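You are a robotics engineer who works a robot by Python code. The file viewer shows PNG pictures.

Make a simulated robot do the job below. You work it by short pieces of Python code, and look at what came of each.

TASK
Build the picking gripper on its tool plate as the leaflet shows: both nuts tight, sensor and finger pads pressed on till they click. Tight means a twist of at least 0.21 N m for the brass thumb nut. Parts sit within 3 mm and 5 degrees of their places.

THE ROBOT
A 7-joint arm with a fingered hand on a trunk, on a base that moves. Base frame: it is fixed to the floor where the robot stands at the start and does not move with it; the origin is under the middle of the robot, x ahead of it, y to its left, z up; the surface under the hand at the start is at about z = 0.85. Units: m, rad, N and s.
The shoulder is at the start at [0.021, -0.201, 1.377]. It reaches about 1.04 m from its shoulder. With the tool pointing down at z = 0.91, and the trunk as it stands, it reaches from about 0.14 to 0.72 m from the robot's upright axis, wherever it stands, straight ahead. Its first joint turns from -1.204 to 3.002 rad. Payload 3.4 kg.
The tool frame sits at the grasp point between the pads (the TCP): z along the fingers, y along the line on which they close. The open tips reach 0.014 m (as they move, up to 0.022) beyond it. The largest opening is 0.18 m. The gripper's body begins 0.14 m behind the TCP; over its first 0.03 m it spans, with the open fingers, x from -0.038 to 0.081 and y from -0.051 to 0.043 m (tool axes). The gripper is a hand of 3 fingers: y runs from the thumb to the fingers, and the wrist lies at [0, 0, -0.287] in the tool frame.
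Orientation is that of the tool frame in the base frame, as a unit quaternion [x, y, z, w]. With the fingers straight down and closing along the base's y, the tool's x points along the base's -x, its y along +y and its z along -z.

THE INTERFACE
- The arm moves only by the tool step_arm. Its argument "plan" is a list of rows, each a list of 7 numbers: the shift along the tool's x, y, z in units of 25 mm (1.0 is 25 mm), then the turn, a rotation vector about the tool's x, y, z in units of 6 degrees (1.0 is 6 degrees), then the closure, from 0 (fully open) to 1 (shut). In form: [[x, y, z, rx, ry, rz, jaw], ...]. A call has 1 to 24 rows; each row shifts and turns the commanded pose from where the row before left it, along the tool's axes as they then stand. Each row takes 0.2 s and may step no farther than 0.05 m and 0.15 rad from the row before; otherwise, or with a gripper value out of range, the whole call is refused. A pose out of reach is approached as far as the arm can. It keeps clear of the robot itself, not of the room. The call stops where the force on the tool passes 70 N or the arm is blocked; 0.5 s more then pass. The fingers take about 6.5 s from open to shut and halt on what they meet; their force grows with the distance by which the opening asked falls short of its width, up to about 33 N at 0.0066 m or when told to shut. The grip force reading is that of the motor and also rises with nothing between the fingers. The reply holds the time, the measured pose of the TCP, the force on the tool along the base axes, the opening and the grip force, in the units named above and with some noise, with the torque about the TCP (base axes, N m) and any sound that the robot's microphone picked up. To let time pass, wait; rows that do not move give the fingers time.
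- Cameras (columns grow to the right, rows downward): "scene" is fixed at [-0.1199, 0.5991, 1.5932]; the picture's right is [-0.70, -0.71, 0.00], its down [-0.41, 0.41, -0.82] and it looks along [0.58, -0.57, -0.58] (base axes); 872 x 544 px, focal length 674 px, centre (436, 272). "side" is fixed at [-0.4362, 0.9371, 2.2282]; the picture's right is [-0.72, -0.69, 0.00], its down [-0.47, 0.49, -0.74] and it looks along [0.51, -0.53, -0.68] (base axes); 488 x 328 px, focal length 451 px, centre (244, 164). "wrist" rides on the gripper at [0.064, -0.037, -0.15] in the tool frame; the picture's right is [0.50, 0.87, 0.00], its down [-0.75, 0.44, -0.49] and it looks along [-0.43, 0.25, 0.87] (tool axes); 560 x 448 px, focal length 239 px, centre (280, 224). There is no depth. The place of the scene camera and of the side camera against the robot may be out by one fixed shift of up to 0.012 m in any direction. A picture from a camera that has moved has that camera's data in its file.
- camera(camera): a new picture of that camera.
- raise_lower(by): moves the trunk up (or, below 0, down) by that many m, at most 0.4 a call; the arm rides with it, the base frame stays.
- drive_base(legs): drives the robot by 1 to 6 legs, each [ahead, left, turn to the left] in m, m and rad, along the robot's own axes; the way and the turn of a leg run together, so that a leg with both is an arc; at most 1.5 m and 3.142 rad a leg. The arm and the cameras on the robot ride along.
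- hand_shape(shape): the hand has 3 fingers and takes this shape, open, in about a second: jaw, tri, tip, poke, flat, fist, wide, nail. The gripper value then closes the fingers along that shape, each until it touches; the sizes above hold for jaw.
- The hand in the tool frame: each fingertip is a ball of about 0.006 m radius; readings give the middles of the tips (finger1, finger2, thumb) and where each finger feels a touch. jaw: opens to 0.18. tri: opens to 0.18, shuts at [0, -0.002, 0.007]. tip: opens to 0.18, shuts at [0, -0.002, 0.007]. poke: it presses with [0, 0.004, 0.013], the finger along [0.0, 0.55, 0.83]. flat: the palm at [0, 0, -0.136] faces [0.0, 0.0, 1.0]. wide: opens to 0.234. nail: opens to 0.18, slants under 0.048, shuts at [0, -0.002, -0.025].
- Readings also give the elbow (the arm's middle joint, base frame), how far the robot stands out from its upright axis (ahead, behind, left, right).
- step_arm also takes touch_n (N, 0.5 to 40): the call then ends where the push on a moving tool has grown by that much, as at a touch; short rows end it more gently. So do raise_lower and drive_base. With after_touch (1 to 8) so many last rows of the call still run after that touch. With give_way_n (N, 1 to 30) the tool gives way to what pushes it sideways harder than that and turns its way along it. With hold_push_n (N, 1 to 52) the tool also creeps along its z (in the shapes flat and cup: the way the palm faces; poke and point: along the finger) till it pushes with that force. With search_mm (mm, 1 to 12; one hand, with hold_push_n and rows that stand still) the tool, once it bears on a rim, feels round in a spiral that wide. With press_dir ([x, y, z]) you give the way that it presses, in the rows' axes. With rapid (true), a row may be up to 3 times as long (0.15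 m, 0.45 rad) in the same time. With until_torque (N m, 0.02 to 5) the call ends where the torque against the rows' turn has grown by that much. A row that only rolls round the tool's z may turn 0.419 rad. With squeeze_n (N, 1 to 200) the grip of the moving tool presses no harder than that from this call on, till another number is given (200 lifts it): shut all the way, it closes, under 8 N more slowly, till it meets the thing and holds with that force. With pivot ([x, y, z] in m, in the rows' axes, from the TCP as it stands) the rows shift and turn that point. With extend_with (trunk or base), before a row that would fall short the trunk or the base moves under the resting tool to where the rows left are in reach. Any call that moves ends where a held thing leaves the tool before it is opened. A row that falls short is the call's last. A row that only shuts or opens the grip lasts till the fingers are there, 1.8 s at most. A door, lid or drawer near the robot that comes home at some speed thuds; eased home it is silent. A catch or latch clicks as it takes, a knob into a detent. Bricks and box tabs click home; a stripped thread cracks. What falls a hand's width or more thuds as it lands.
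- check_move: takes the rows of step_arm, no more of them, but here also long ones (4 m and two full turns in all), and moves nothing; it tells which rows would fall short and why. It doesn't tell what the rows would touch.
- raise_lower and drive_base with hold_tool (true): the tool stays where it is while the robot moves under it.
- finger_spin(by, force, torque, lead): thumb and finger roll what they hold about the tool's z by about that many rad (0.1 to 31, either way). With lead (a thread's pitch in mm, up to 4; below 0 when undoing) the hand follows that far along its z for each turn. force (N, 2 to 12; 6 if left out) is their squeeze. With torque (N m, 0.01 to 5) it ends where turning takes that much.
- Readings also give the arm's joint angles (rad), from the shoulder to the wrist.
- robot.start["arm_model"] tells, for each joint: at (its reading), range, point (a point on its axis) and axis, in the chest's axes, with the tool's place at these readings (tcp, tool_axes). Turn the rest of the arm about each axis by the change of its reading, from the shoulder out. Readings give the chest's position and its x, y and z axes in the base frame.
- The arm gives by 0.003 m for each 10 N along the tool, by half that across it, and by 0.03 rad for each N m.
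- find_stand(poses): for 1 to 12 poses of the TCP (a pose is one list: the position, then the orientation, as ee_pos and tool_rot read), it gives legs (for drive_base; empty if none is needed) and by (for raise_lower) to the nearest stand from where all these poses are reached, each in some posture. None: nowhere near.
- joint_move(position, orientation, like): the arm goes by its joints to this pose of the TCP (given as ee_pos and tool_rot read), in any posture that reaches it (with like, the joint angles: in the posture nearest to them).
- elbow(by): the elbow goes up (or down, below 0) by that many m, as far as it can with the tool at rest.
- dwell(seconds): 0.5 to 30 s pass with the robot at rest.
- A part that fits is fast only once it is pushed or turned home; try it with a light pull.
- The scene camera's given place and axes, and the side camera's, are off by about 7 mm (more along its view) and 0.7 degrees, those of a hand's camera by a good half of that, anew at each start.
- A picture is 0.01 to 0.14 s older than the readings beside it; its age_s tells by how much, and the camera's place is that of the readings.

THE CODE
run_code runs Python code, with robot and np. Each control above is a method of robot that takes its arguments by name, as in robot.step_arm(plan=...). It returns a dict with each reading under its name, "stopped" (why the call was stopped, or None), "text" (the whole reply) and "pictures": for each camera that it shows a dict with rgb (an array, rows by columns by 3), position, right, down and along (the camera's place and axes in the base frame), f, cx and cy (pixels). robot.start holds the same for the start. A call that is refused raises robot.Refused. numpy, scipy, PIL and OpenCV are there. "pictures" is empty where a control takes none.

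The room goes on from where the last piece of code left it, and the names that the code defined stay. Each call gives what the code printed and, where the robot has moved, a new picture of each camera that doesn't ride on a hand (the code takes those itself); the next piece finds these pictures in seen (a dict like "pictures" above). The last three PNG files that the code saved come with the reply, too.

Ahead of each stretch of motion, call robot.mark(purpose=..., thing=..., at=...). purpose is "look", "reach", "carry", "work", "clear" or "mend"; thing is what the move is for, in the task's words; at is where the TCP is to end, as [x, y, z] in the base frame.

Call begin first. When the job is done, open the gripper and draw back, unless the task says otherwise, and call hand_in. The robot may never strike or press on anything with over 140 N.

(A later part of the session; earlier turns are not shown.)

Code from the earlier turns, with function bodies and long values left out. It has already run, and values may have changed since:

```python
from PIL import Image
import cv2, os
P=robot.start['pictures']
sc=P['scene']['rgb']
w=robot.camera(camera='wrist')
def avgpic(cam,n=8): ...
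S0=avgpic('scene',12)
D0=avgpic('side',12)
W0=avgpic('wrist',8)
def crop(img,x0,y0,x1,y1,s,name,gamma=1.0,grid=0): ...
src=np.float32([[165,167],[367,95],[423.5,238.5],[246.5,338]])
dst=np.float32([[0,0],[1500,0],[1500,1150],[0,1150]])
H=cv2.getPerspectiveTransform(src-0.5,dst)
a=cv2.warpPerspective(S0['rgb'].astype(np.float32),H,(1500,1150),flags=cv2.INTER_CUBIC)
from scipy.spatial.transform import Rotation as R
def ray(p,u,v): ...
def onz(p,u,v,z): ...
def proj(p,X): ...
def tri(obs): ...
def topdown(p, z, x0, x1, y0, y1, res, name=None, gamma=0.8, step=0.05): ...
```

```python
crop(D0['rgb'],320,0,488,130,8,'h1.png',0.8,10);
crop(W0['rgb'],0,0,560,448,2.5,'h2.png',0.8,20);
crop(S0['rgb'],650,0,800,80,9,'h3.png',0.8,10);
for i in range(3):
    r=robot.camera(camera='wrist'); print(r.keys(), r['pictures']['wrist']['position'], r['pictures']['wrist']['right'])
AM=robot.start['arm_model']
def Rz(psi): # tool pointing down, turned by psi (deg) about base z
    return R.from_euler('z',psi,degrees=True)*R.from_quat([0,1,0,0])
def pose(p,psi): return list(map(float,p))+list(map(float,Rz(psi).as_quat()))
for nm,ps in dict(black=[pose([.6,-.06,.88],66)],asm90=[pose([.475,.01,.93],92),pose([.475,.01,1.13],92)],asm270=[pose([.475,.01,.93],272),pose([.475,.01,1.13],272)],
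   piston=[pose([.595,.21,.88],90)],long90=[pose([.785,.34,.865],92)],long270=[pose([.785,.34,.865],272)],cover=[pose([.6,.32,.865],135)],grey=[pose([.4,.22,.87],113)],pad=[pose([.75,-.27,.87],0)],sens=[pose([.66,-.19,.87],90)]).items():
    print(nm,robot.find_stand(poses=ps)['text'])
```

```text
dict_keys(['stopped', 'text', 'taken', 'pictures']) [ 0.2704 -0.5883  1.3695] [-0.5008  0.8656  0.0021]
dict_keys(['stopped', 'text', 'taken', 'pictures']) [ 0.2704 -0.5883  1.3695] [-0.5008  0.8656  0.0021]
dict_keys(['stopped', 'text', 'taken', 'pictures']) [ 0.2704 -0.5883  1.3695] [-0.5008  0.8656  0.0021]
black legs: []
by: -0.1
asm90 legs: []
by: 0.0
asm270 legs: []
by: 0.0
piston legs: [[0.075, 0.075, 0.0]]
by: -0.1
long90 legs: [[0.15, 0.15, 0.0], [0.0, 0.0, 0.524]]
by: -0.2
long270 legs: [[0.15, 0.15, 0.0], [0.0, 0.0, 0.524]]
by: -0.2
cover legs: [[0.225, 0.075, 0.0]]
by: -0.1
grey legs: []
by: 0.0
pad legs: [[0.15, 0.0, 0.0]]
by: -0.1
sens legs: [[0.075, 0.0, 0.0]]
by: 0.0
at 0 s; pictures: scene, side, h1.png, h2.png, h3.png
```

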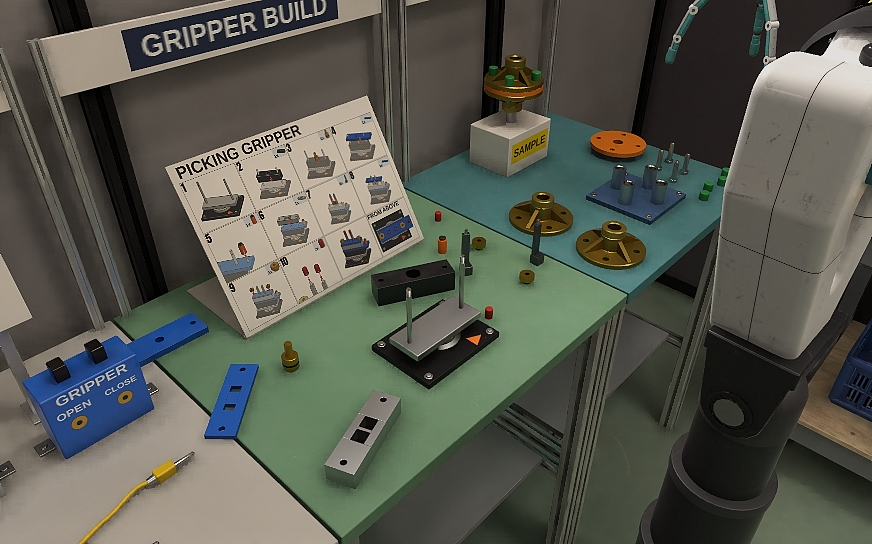

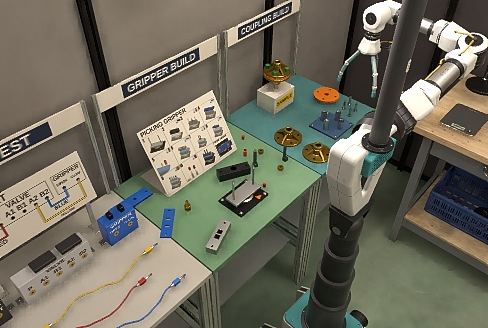

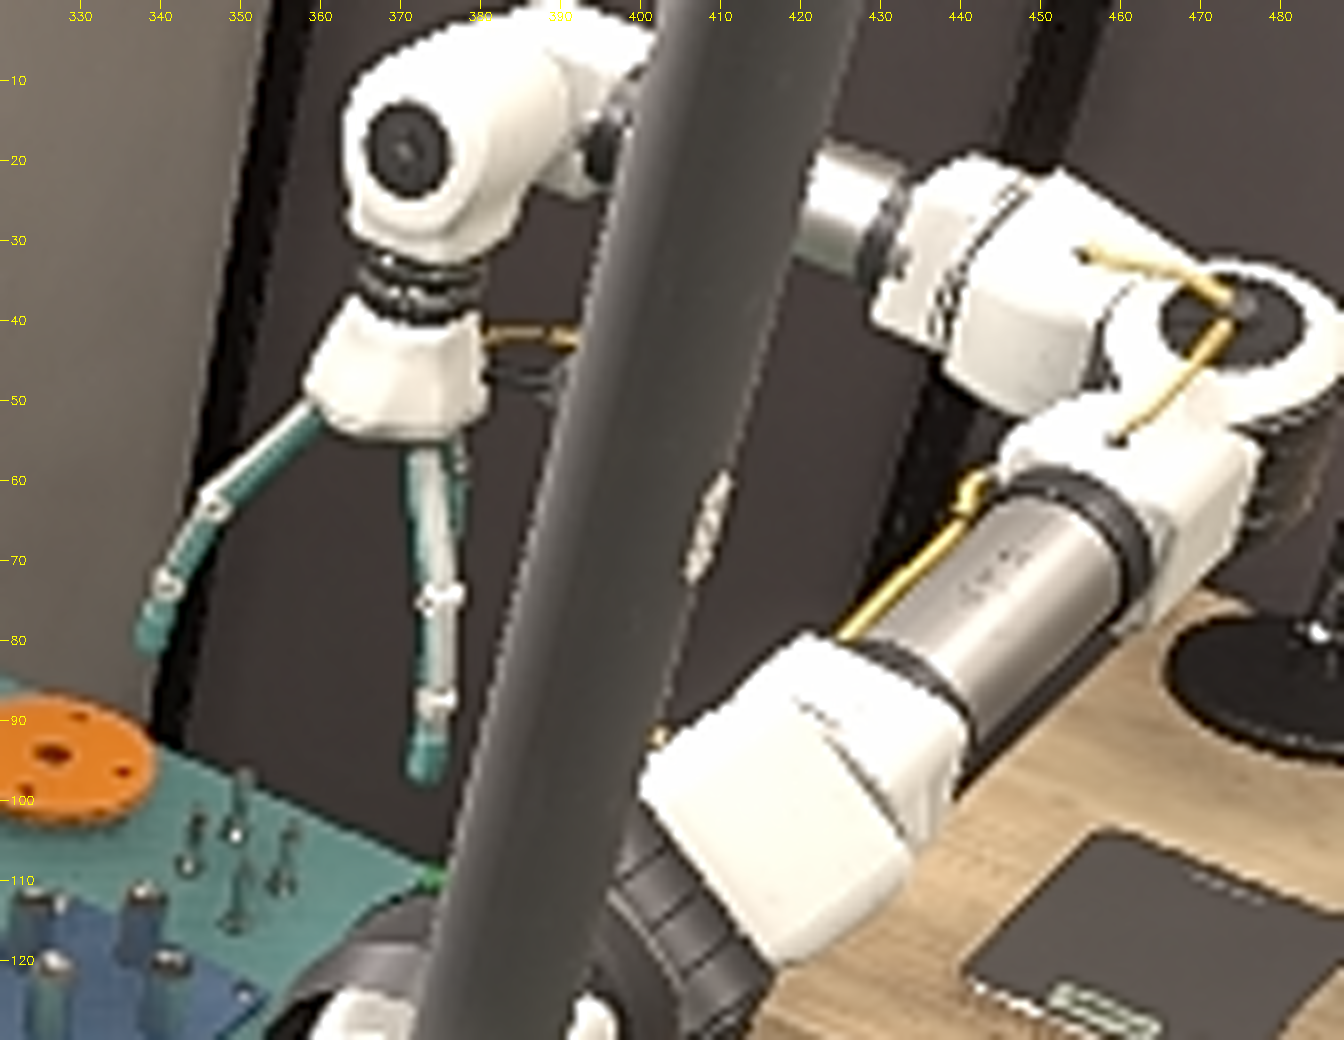

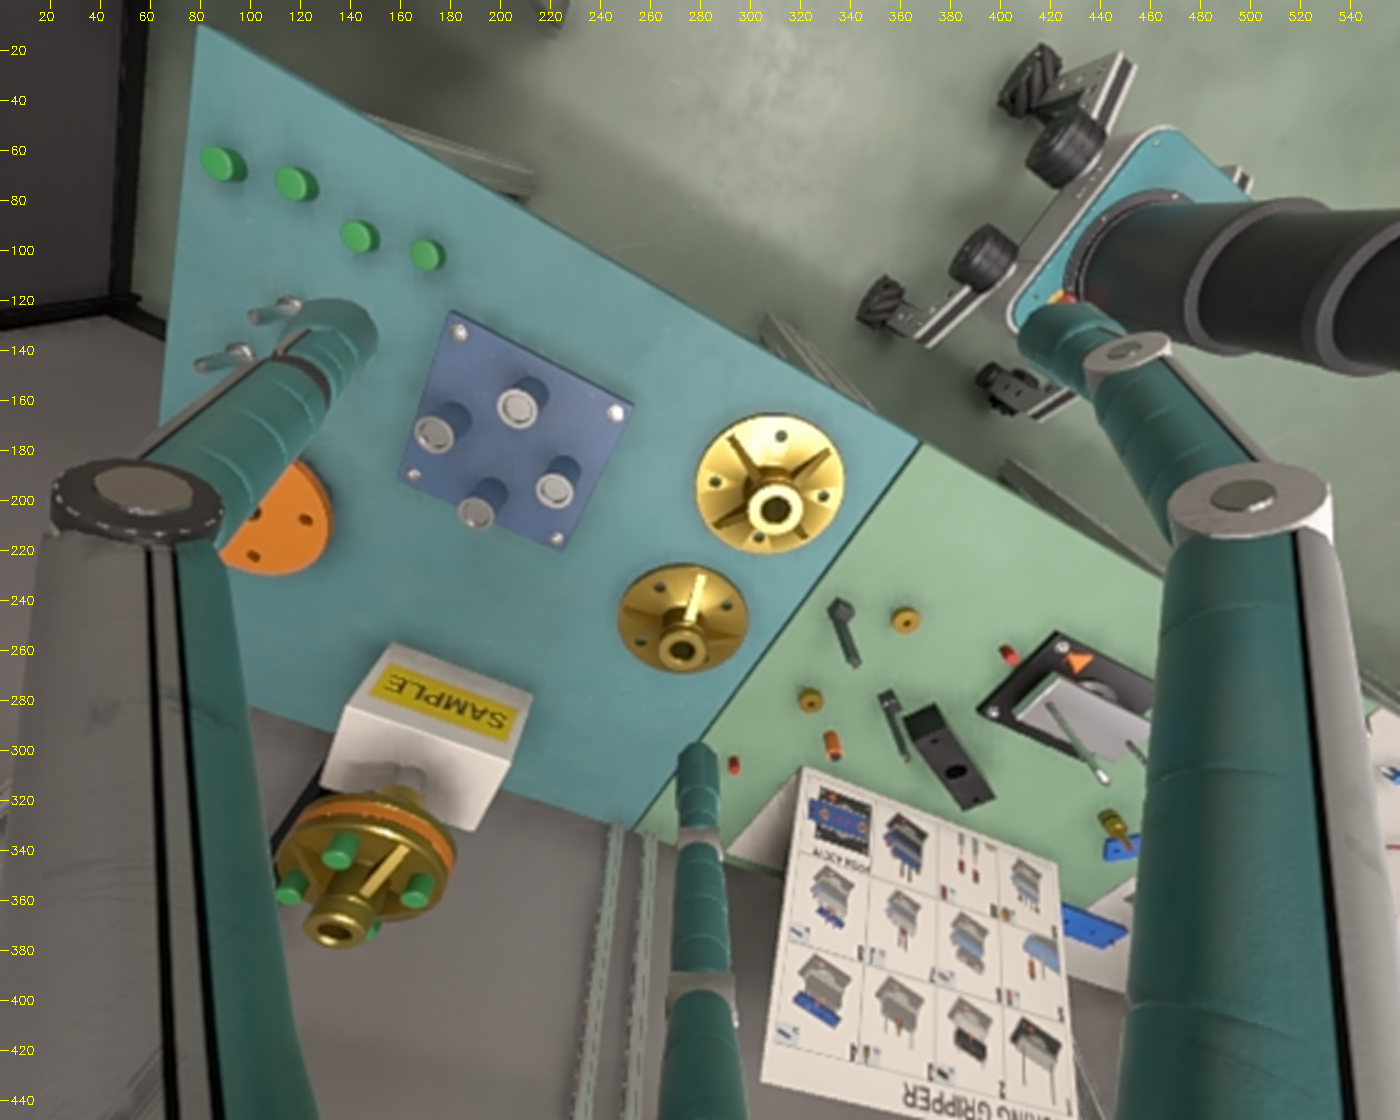

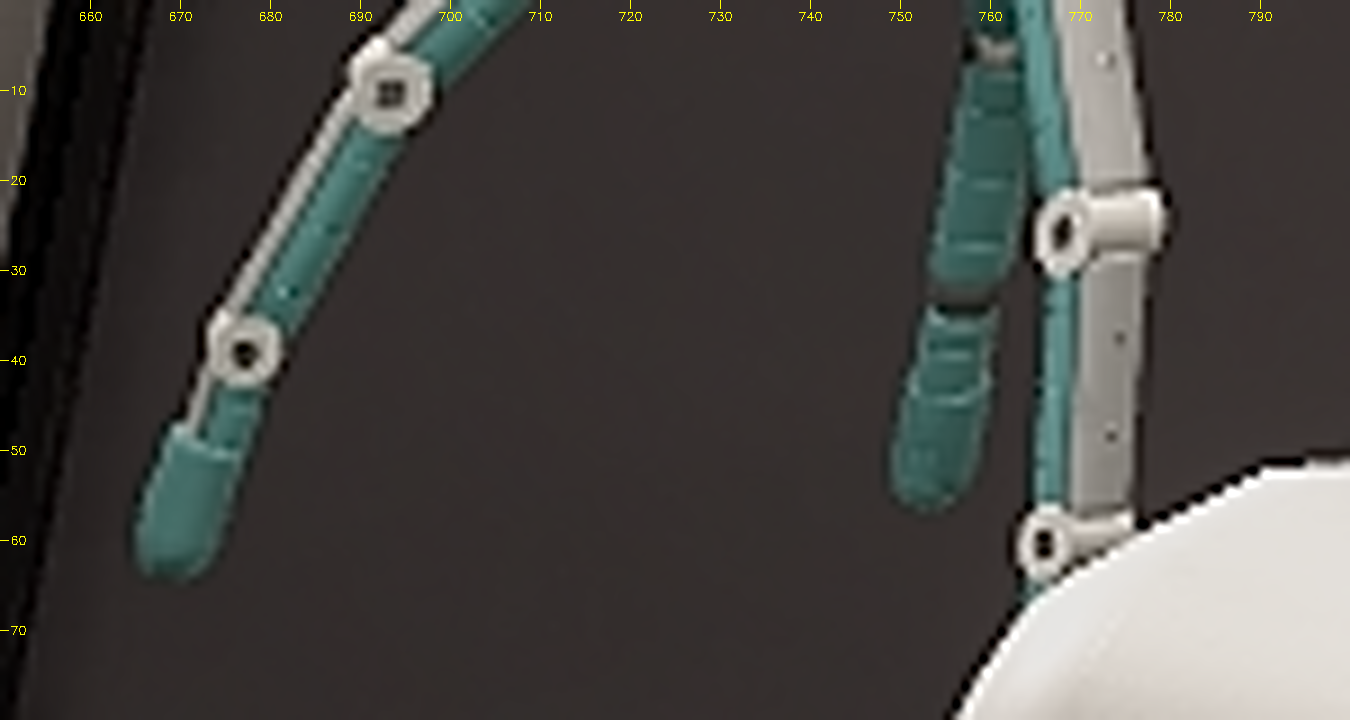

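```python
crop(S0['rgb'],320,280,720,544,3.5,'h1.png',0.6,20);
crop(D0['rgb'],150,160,420,328,5,'h2.png',0.6,10);
print('wheels',onz(W0,352,121,0.05),onz(W0,343,124,0.05),onz(W0,397,155,0.05),onz(W0,412,33,0.05))
print('legs',onz(W0,305,129,0),onz(W0,403,187,0),onz(W0,213,73,0))
print('legs scene',onz(S0,668,427,0))
topdown(W0,0.0,-0.4,0.7,-0.6,0.6,0.001,'h3.png',step=0.1);
```

```text
wheels [ 0.2068 -0.1968  0.05  ] [ 0.2413 -0.2279  0.05  ] [0.2194 0.1241 0.05  ] [-0.2062 -0.1931  0.05  ]
legs [ 0.3626 -0.3761  0.    ] [0.342  0.3187 0.    ] [ 0.3721 -0.9017  0.    ]
legs scene [ 0.3843 -0.9107  0.    ]
at 0 s; pictures: h1.png, h2.png, h3.png
```

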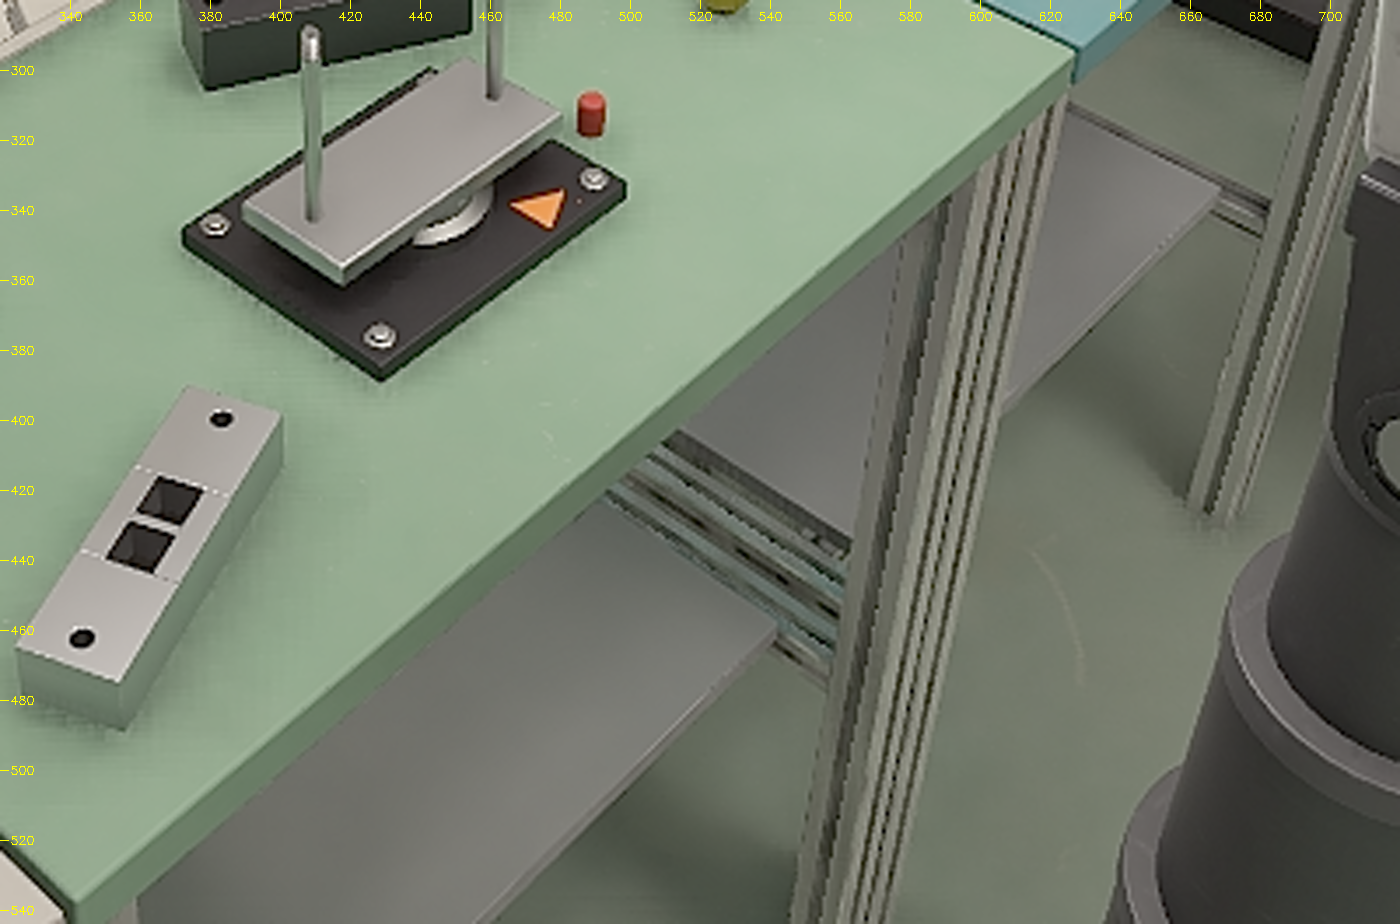

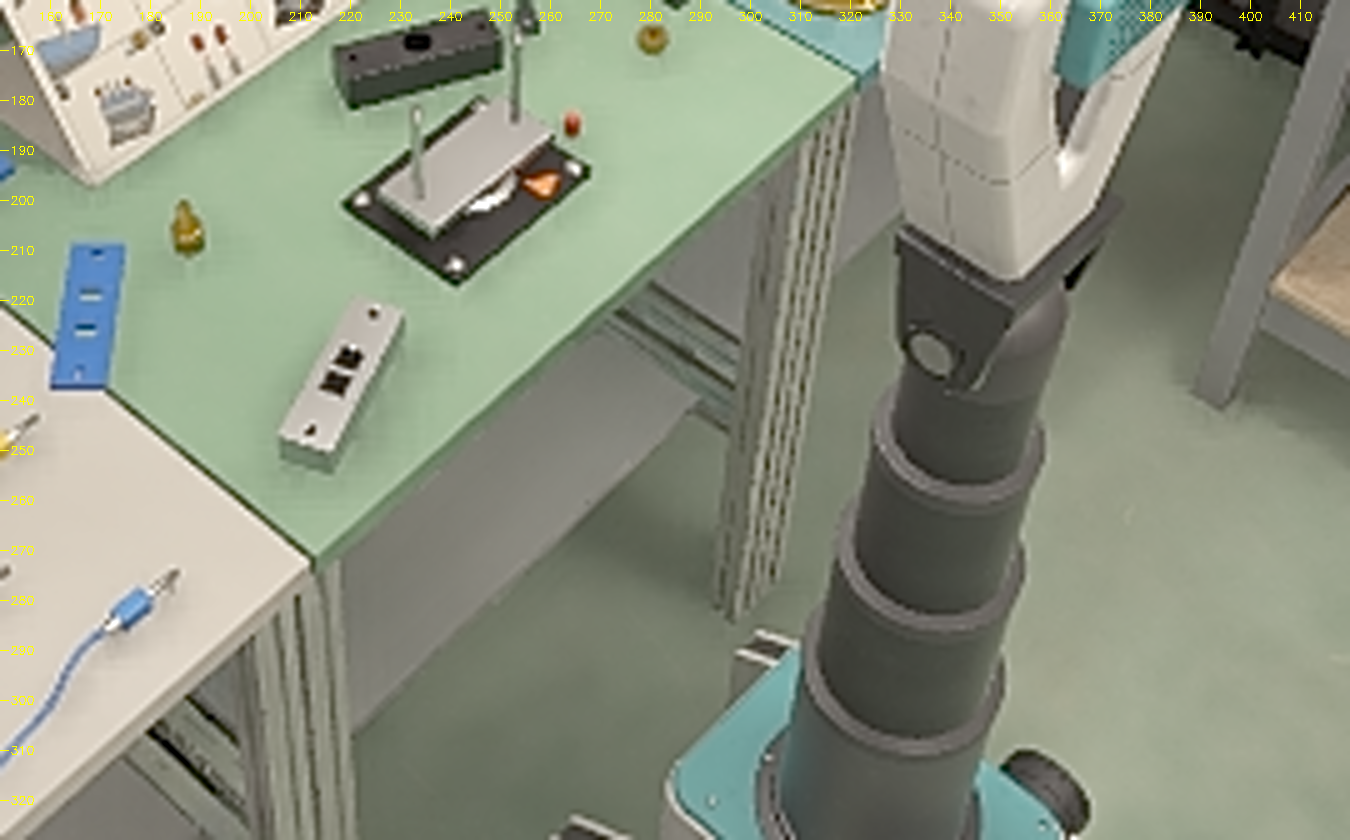

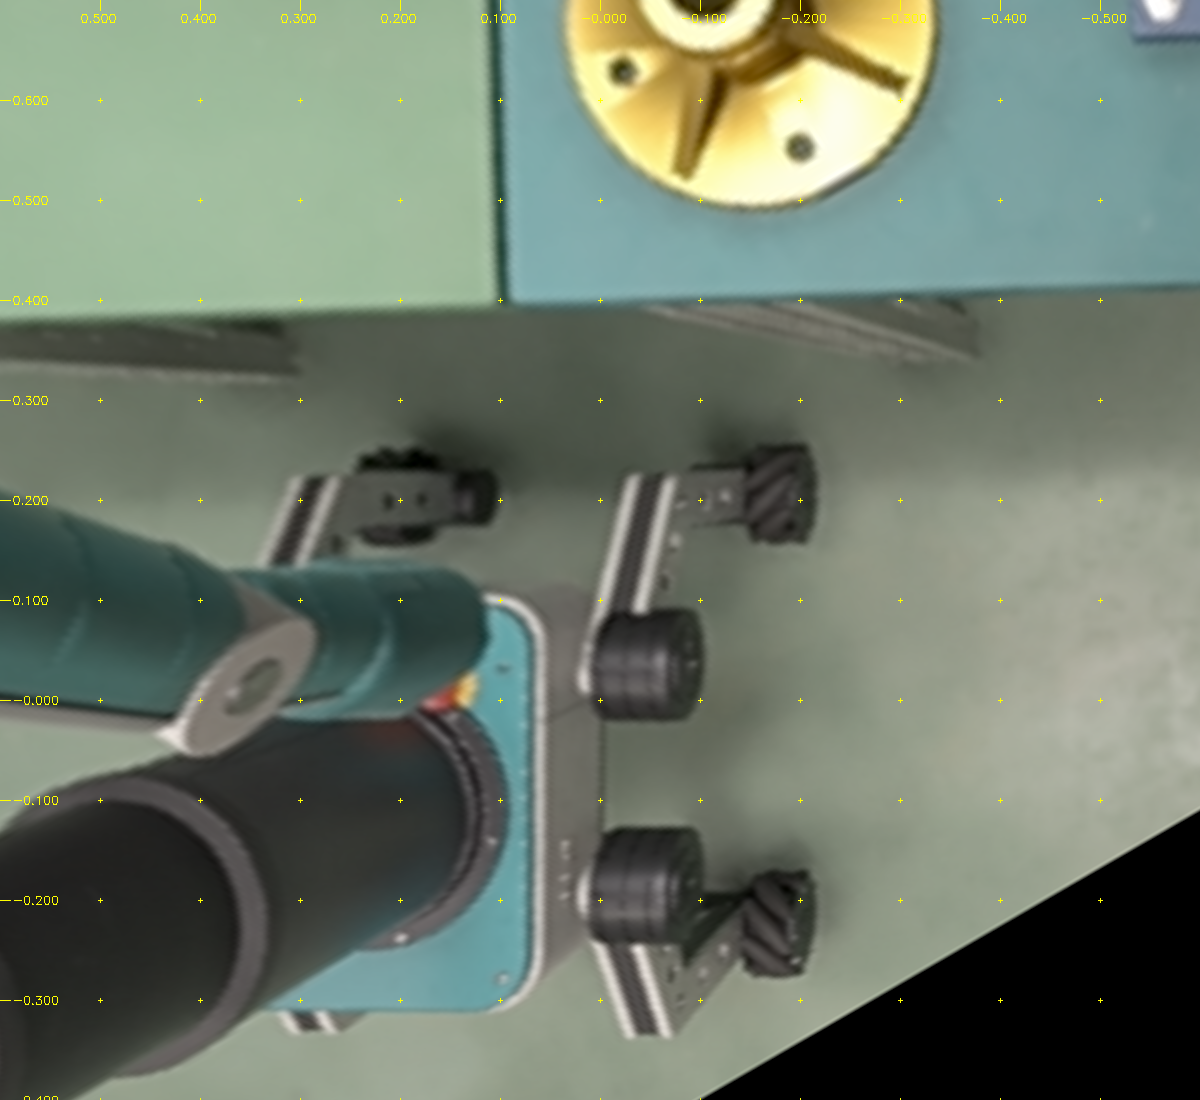

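```python
LOG=[]; WP=[]
last=robot.start
def rec(r,show=True):
    global last
    last=r; LOG.append({k:v for k,v in r.items() if k!='pictures'})
    if show: print(r['text'])
    return r
def camT(p):
    T=np.eye(4); M=np.stack([p['right'],p['down'],p['along']],1)
    T[:3,:3]=R.from_matrix(M).as_matrix(); T[:3,3]=p['position']; return T
def toolT(r):
    T=np.eye(4); T[:3,:3]=R.from_quat(r['tool_rot']).as_matrix(); T[:3,3]=r['ee_pos']; return T
def snap(n=4):
    p=avgpic('wrist',n); p['r']={k:v for k,v in last.items() if k!='pictures'}; WP.append(p)
    X=np.linalg.inv(toolT(last))@camT(p)
    print('WP',len(WP)-1,'cam in tool',X[:3,3],R.from_matrix(X[:3,:3]).as_rotvec())
    return p
snap(8)
robot.mark(purpose='reach',thing='black cylinder block',at=[0.605,-0.06,0.885])
rec(robot.drive_base(legs=[[0.066,0.042,0.26]])); snap()
rec(robot.raise_lower(by=-0.1)); p=snap()
crop(p['rgb'],0,0,560,448,2.5,'w.png',0.8,20);
```

```text
WP 0 cam in tool [ 0.0622 -0.0396 -0.1505] [-0.4658 -0.265   1.0233]
clock: 1.9
ee_pos: [0.5253, -0.3881, 1.2204]
tool_rot: [-0.135, 0.991, 0.0, -0.001]
contact_force: [0.0, -0.8, -0.4]
wrist_torque: [0.02, 0.01, 0.01]
opening: 0.1798
grasp_force: 0.0
shape: jaw
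fingertips: [[0.0828, 0.0485, 0.007], [-0.0835, 0.0478, 0.0077], [-0.0003, -0.0959, 0.0069]]
joint angles: [0.602, 1.922, -0.541, 1.737, -1.279, 1.607, 1.55]
elbow: [0.1879, -0.5002, 1.4888]
trunk travel left (down, up): [-0.482, 0.06]
robot x, y, heading: [0.0595, 0.0463, 0.277]
stands out: [0.426, 0.287, 0.261, 0.674]
chest position: [0.0636, 0.0442, 1.3753]
chest axes: [[0.9643, 0.2648, -0.0029], [-0.2648, 0.9643, 0.0064], [0.0045, -0.0054, 1.0]]
WP 1 cam in tool [ 0.0648 -0.0389 -0.1497] [-0.4649 -0.2705  1.0261]
clock: 3.8
ee_pos: [0.5256, -0.3904, 1.1201]
tool_rot: [-0.135, 0.991, 0.0, -0.001]
contact_force: [-0.3, 0.0, 0.7]
wrist_torque: [0.02, -0.01, -0.02]
opening: 0.1798
grasp_force: 0.0
shape: jaw
fingertips: [[0.0828, 0.0485, 0.007], [-0.0835, 0.0478, 0.0077], [-0.0003, -0.0959, 0.0069]]
joint angles: [0.449, 2.098, -0.559, 1.759, -1.117, 1.421, 1.47]
elbow: [0.1796, -0.4813, 1.4525]
trunk travel left (down, up): [-0.382, 0.16]
robot x, y, heading: [0.0597, 0.0461, 0.277]
stands out: [0.425, 0.287, 0.261, 0.66]
chest position: [0.0684, 0.0452, 1.2755]
chest axes: [[0.964, 0.2649, -0.0216], [-0.2648, 0.9643, 0.0063], [0.0225, -0.0003, 0.9997]]
WP 2 cam in tool [ 0.0649 -0.0371 -0.1504] [-0.4676 -0.2709  1.0256]
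at 4 s; pictures: scene, side, w.png
```

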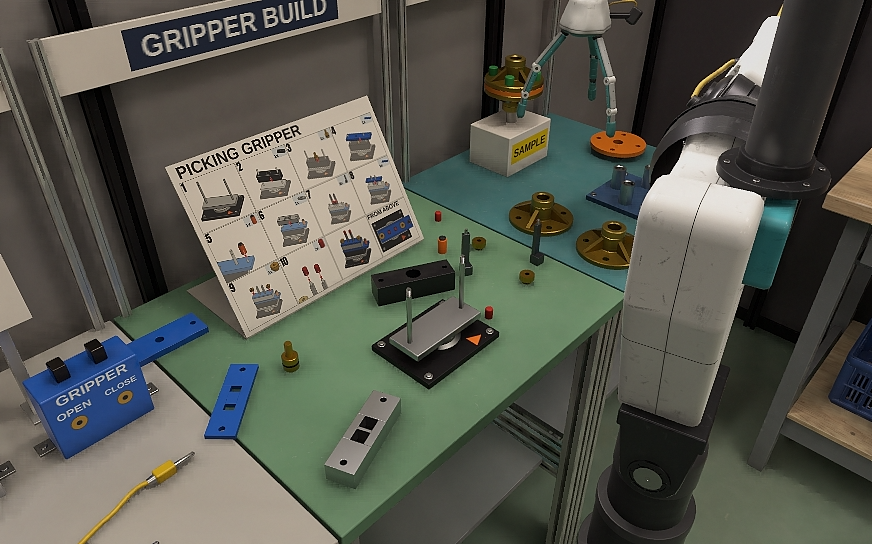

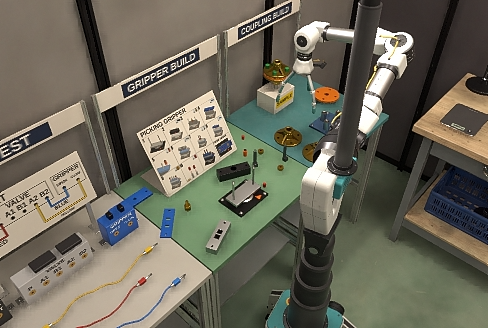

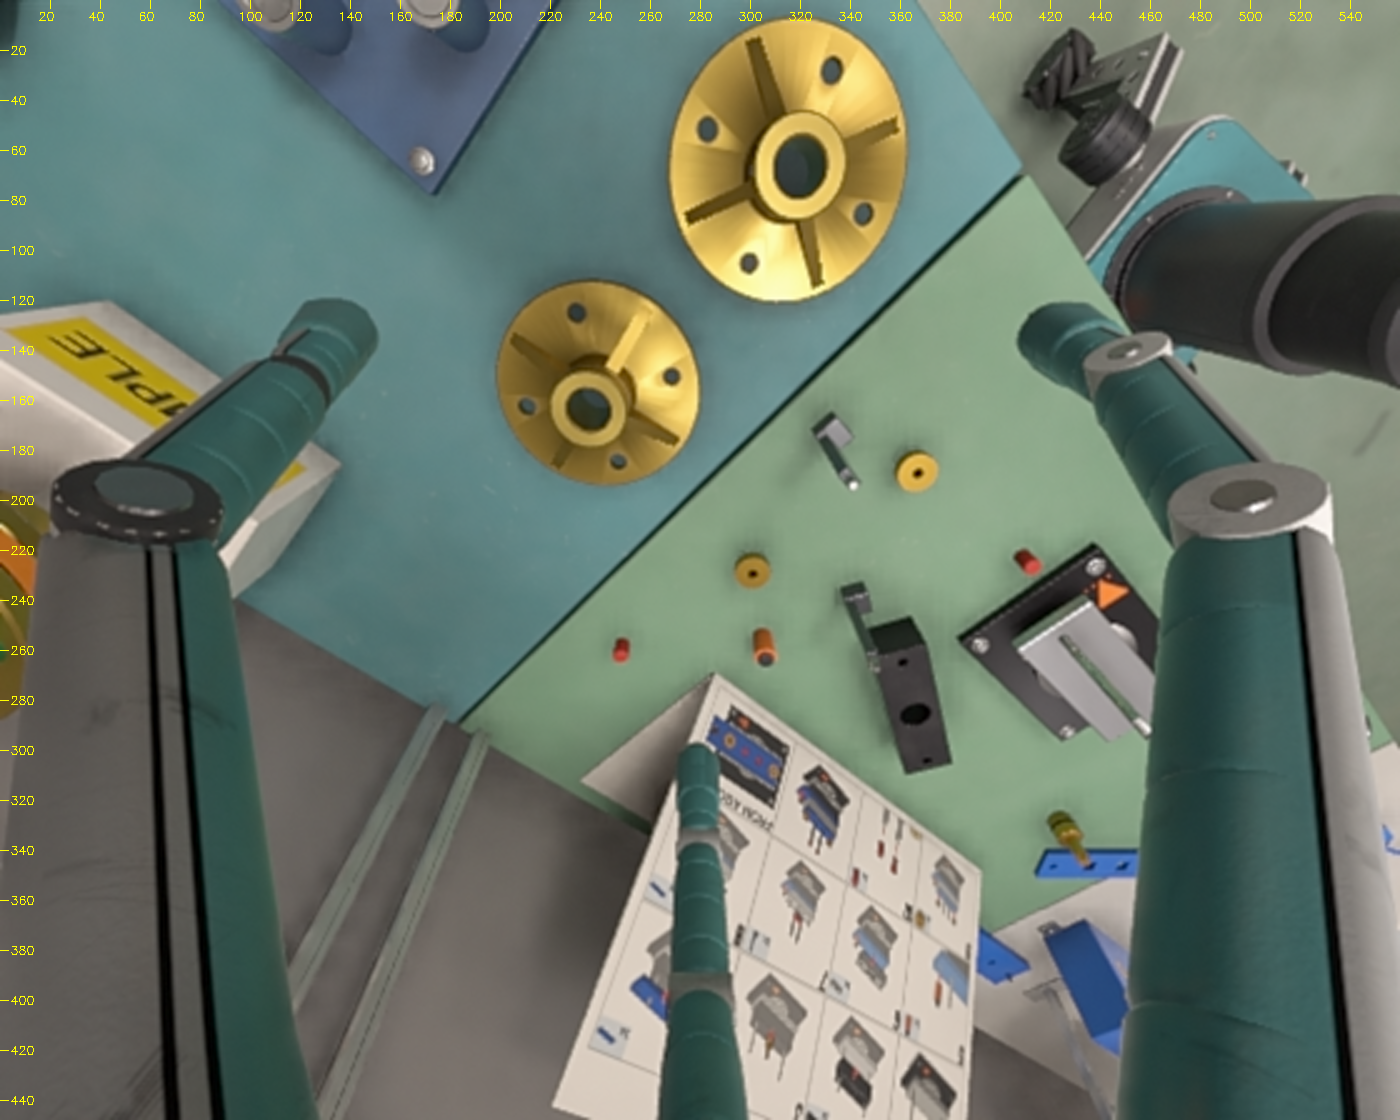

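```python
for p in WP: print(p['position'],p['right'],p['along'])
print('studR top',tri([(S0,462.7,256),(WP[0],442,312),(WP[2],459,293)]))
print('studR base',tri([(S0,461,307.7),(WP[0],420,281),(WP[2],426,255)]))
print('bore',tri([(S0,413.3,273.5),(WP[0],382.3,308.5),(WP[2],366.2,285.3)]))
print('fing1',tri([(S0,466.3,229.5),(WP[0],363,304),(WP[2],349,267.5)]))
print('fing2',tri([(S0,538.3,219.5),(WP[0],343,266),(WP[2],341.3,194)]))
print('leaf',tri([(S0,423.8,238.5),(WP[0],321.7,307),(WP[2],286,269.5)]))
print('leaf top',tri([(S0,367,95),(WP[0],304.5,432),(WP[2],221,441.5)]))
```

```text
[ 0.2704 -0.5883  1.3695] [-0.5008  0.8656  0.0021] [ 0.4246  0.2478 -0.8709]
[ 0.4736 -0.4429  1.3702] [-0.7111  0.703   0.0003] [ 0.3444  0.3488 -0.8716]
[ 0.4733 -0.4435  1.2706] [-0.7115  0.7027  0.0012] [ 0.3452  0.351  -0.8704]
studR top (array([ 0.4695, -0.0494,  1.    ]), [array([1.88, 2.11]), array([-0.26,  1.7 ]), array([-0.12,  0.35])])
studR base (array([ 0.4686, -0.0473,  0.8993]), [array([1.58, 1.59]), array([-0.09,  1.45]), array([-0.27, -0.16])])
bore (array([ 0.5976, -0.06  ,  0.897 ]), [array([1.3 , 1.53]), array([0.12, 1.09]), array([-0.47,  0.15])])
fing1 (array([ 0.5753, -0.1709,  0.95  ]), [array([0.97, 1.56]), array([-0.16,  1.9 ]), array([ 0.02, -0.87])])
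fing2 (array([ 0.5026, -0.2893,  0.9512]), [array([1.69, 1.87]), array([-0.06,  2.28]), array([-0.57, -0.57])])
leaf (array([ 0.7061, -0.189 ,  0.8644]), [array([0.76, 1.07]), array([-0.05,  0.76]), array([-0.21,  0.1 ])])
leaf top (array([ 0.8533, -0.1835,  1.1227]), [array([0.5 , 1.85]), array([0.09, 1.64]), array([-0.66,  0.34])])
at 4 s; pictures: none, as the robot has not moved
```

```python
t=np.radians(29.45); c30=np.cos(np.pi/6)
XN=np.eye(4); al=np.array([-np.sin(t)*c30,np.sin(t)*.5,np.cos(t)]); ri=np.array([.5,c30,0])
XN[:3,:3]=np.stack([ri,np.cross(al,ri),al],1); XN[:3,3]=[0.064,-0.037,-0.15]
def cur():
    p=robot.camera(camera='wrist')['pictures']['wrist']
    T=camT(p)@np.linalg.inv(XN)
    return T[:3,3].copy(),R.from_matrix(T[:3,:3])
def yaw(rot):
    x=rot.apply([1,0,0]); return np.degrees(np.arctan2(-x[1],-x[0]))
def where():
    p,q=cur(); print('TCP',p,'yaw %.2f'%yaw(q),'z axis',q.apply([0,0,1])); return p,q
JAW=0.0
def rows_from(poses,p0,q0):
    rows=[]
    for p,q,j in poses:
        d=q0.inv().apply(p-p0)/0.025; w=(q0.inv()*q).as_rotvec()/np.radians(6)
        rows.append([float(a) for a in (*d,*w,j)]); p0,q0=p,q
    return rows
def path(pts,psi=None,jaw=None,v=0.035,w=0.13,blend=0.04,turn=(0,1),jspan=(0,0.6),nmin=2,start=None,rot=None):
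    p0,q0=cur() if start is None else start
    P=[p0]+[np.array(a,float) for a in pts]
    D=[P[0]]
    for i in range(1,len(P)-1):
        a,b,c=P[i-1],P[i],P[i+1]; la,lc=np.linalg.norm(b-a),np.linalg.norm(c-b)
        bl=blend[i-1] if hasattr(blend,'__len__') else blend
        ra=min(bl,la*(0.5 if i>1 else 0.9)); rc=min(bl,lc*(0.5 if i<len(P)-2 else .9))
        A=b+(a-b)*ra/la; C=b+(c-b)*rc/lc
        for s in np.linspace(0,1,12): D.append((1-s)**2*A+2*s*(1-s)*b+s*s*C)
    D.append(P[-1]); D=np.array(D)
    S=np.r_[0,np.cumsum(np.linalg.norm(np.diff(D,axis=0),axis=1)+1e-9)]; L=S[-1]
    y0=yaw(q0); y0=y0+360*np.round((PSI-y0)/360)
    if psi is None: dpsi=0; qe=q0
    else: dpsi=psi-y0; qe=Rz(psi)
    if rot is not None: qe=rot
    res=(qe*(R.from_euler('z',dpsi,degrees=True)*q0).inv()).as_rotvec()
    u=np.linspace(0,1,400); tu=np.clip((u-turn[0])/(turn[1]-turn[0]),0,1)
    cost=np.r_[0,np.cumsum(np.maximum(np.diff(u)*L/v,np.diff(tu)*(abs(np.radians(dpsi))+np.linalg.norm(res))/w))]
    n=max(nmin,int(np.ceil(cost[-1]+2))) if cost[-1]>1 else nmin
    sp=np.minimum(1,np.minimum(np.arange(1,n+1),np.arange(n,0,-1))/3.0); cs=np.cumsum(sp)/sp.sum()*cost[-1]
    out=[]; j1=JAW if jaw is None else jaw
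    for k,cc in enumerate(cs):
        uu=np.interp(cc,cost,u); tt=np.clip((uu-turn[0])/(turn[1]-turn[0]),0,1)
        p=np.array([np.interp(uu*L,S,D[:,i]) for i in range(3)])
        q=R.from_rotvec(res*tt)*R.from_euler('z',dpsi*tt,degrees=True)*q0
        out.append((p,q,j1 if uu>=jspan[0] else JAW))
    return rows_from(out,p0,q0)
PSI=15.5
KEYS=['clock','ee_pos','contact_force','wrist_torque','opening','grasp_force','fingertips','joint angles','elbow']
def brief(r):
    skip=('tool_rot','shape','trunk travel','robot x','stands out','chest ')
    print(' | '.join(l for l in r['text'].split('\n') if not l.startswith(skip)))
def run(rows,show=True,**kw):
    global JAW,PSI
    for i in range(0,len(rows),24):
        r=rec(robot.step_arm(plan=rows[i:i+24],**kw),False); JAW=rows[i:i+24][-1][6]
        if r['stopped']: break
    if show: brief(r)
    return r
def go(pts,psi=None,jaw=None,kw={},show=True,**k):
    global PSI
    rows=path(pts,psi,jaw,**k)
    r=run(rows,show,**kw)
    if psi is not None: PSI=psi
    if show: where()
    return r
rows=path([[0.56,-0.22,1.075]],42,0.3); print(len(rows)); print(robot.check_move(plan=rows)['text'])
go([[0.56,-0.22,1.075]],42,0.3); p=snap(); crop(p['rgb'],0,0,560,448,2.5,'w1.png',0.8,20)
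go([[0.595,-0.07,1.03]],66,0.5); p=snap(); crop(p['rgb'],0,0,560,448,2.5,'w2.png',0.8,20);
```

```text
8
every row is in reach
fingertips at the last pose, as now bent (base frame): [[0.466, -0.238, 1.068], [0.589, -0.127, 1.068], [0.624, -0.289, 1.068]]
clock: 6.7 | ee_pos: [0.5593, -0.219, 1.0722] | contact_force: [-0.3, 0.4, -0.8] | wrist_torque: [-0.02, -0.02, -0.02] | opening: 0.1267 | grasp_force: 0.0 | fingertips: [[0.0598, 0.0348, 0.0078], [-0.0602, 0.0343, 0.008], [0.0001, -0.0686, 0.007]] | joint angles: [-0.192, 2.072, 0.082, 1.904, -1.15, 1.279, 1.45] | elbow: [0.2926, -0.4397, 1.4529] | joints allow a turn about the tool's z of: [1.92, -4.538]
TCP [ 0.5579 -0.2187  1.0737] yaw 42.06 z axis [ 0.0008  0.0027 -1.    ]
WP 3 cam in tool [ 0.0652 -0.0361 -0.1513] [-0.4683 -0.2704  1.0234]
clock: 8.7 | ee_pos: [0.5954, -0.0686, 1.0307] | contact_force: [-0.2, 0.4, 0.8] | wrist_torque: [0.0, 0.0, 0.0] | opening: 0.0898 | grasp_force: 0.1 | fingertips: [[0.0441, 0.026, 0.007], [-0.0443, 0.0253, 0.0074], [0.0003, -0.0507, 0.0064]] | joint angles: [-0.672, 2.4, 0.421, 1.819, -1.021, 1.054, 1.251] | elbow: [0.4037, -0.322, 1.4826] | joints allow a turn about the tool's z of: [1.92, -4.363]
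TCP [ 0.5952 -0.0693  1.0307] yaw 65.82 z axis [-0.0018 -0.0055 -1.    ]
WP 4 cam in tool [ 0.0644 -0.0374 -0.1501] [-0.4664 -0.2661  1.0228]
at 9 s; pictures: scene, side, w1.png, w2.png
```

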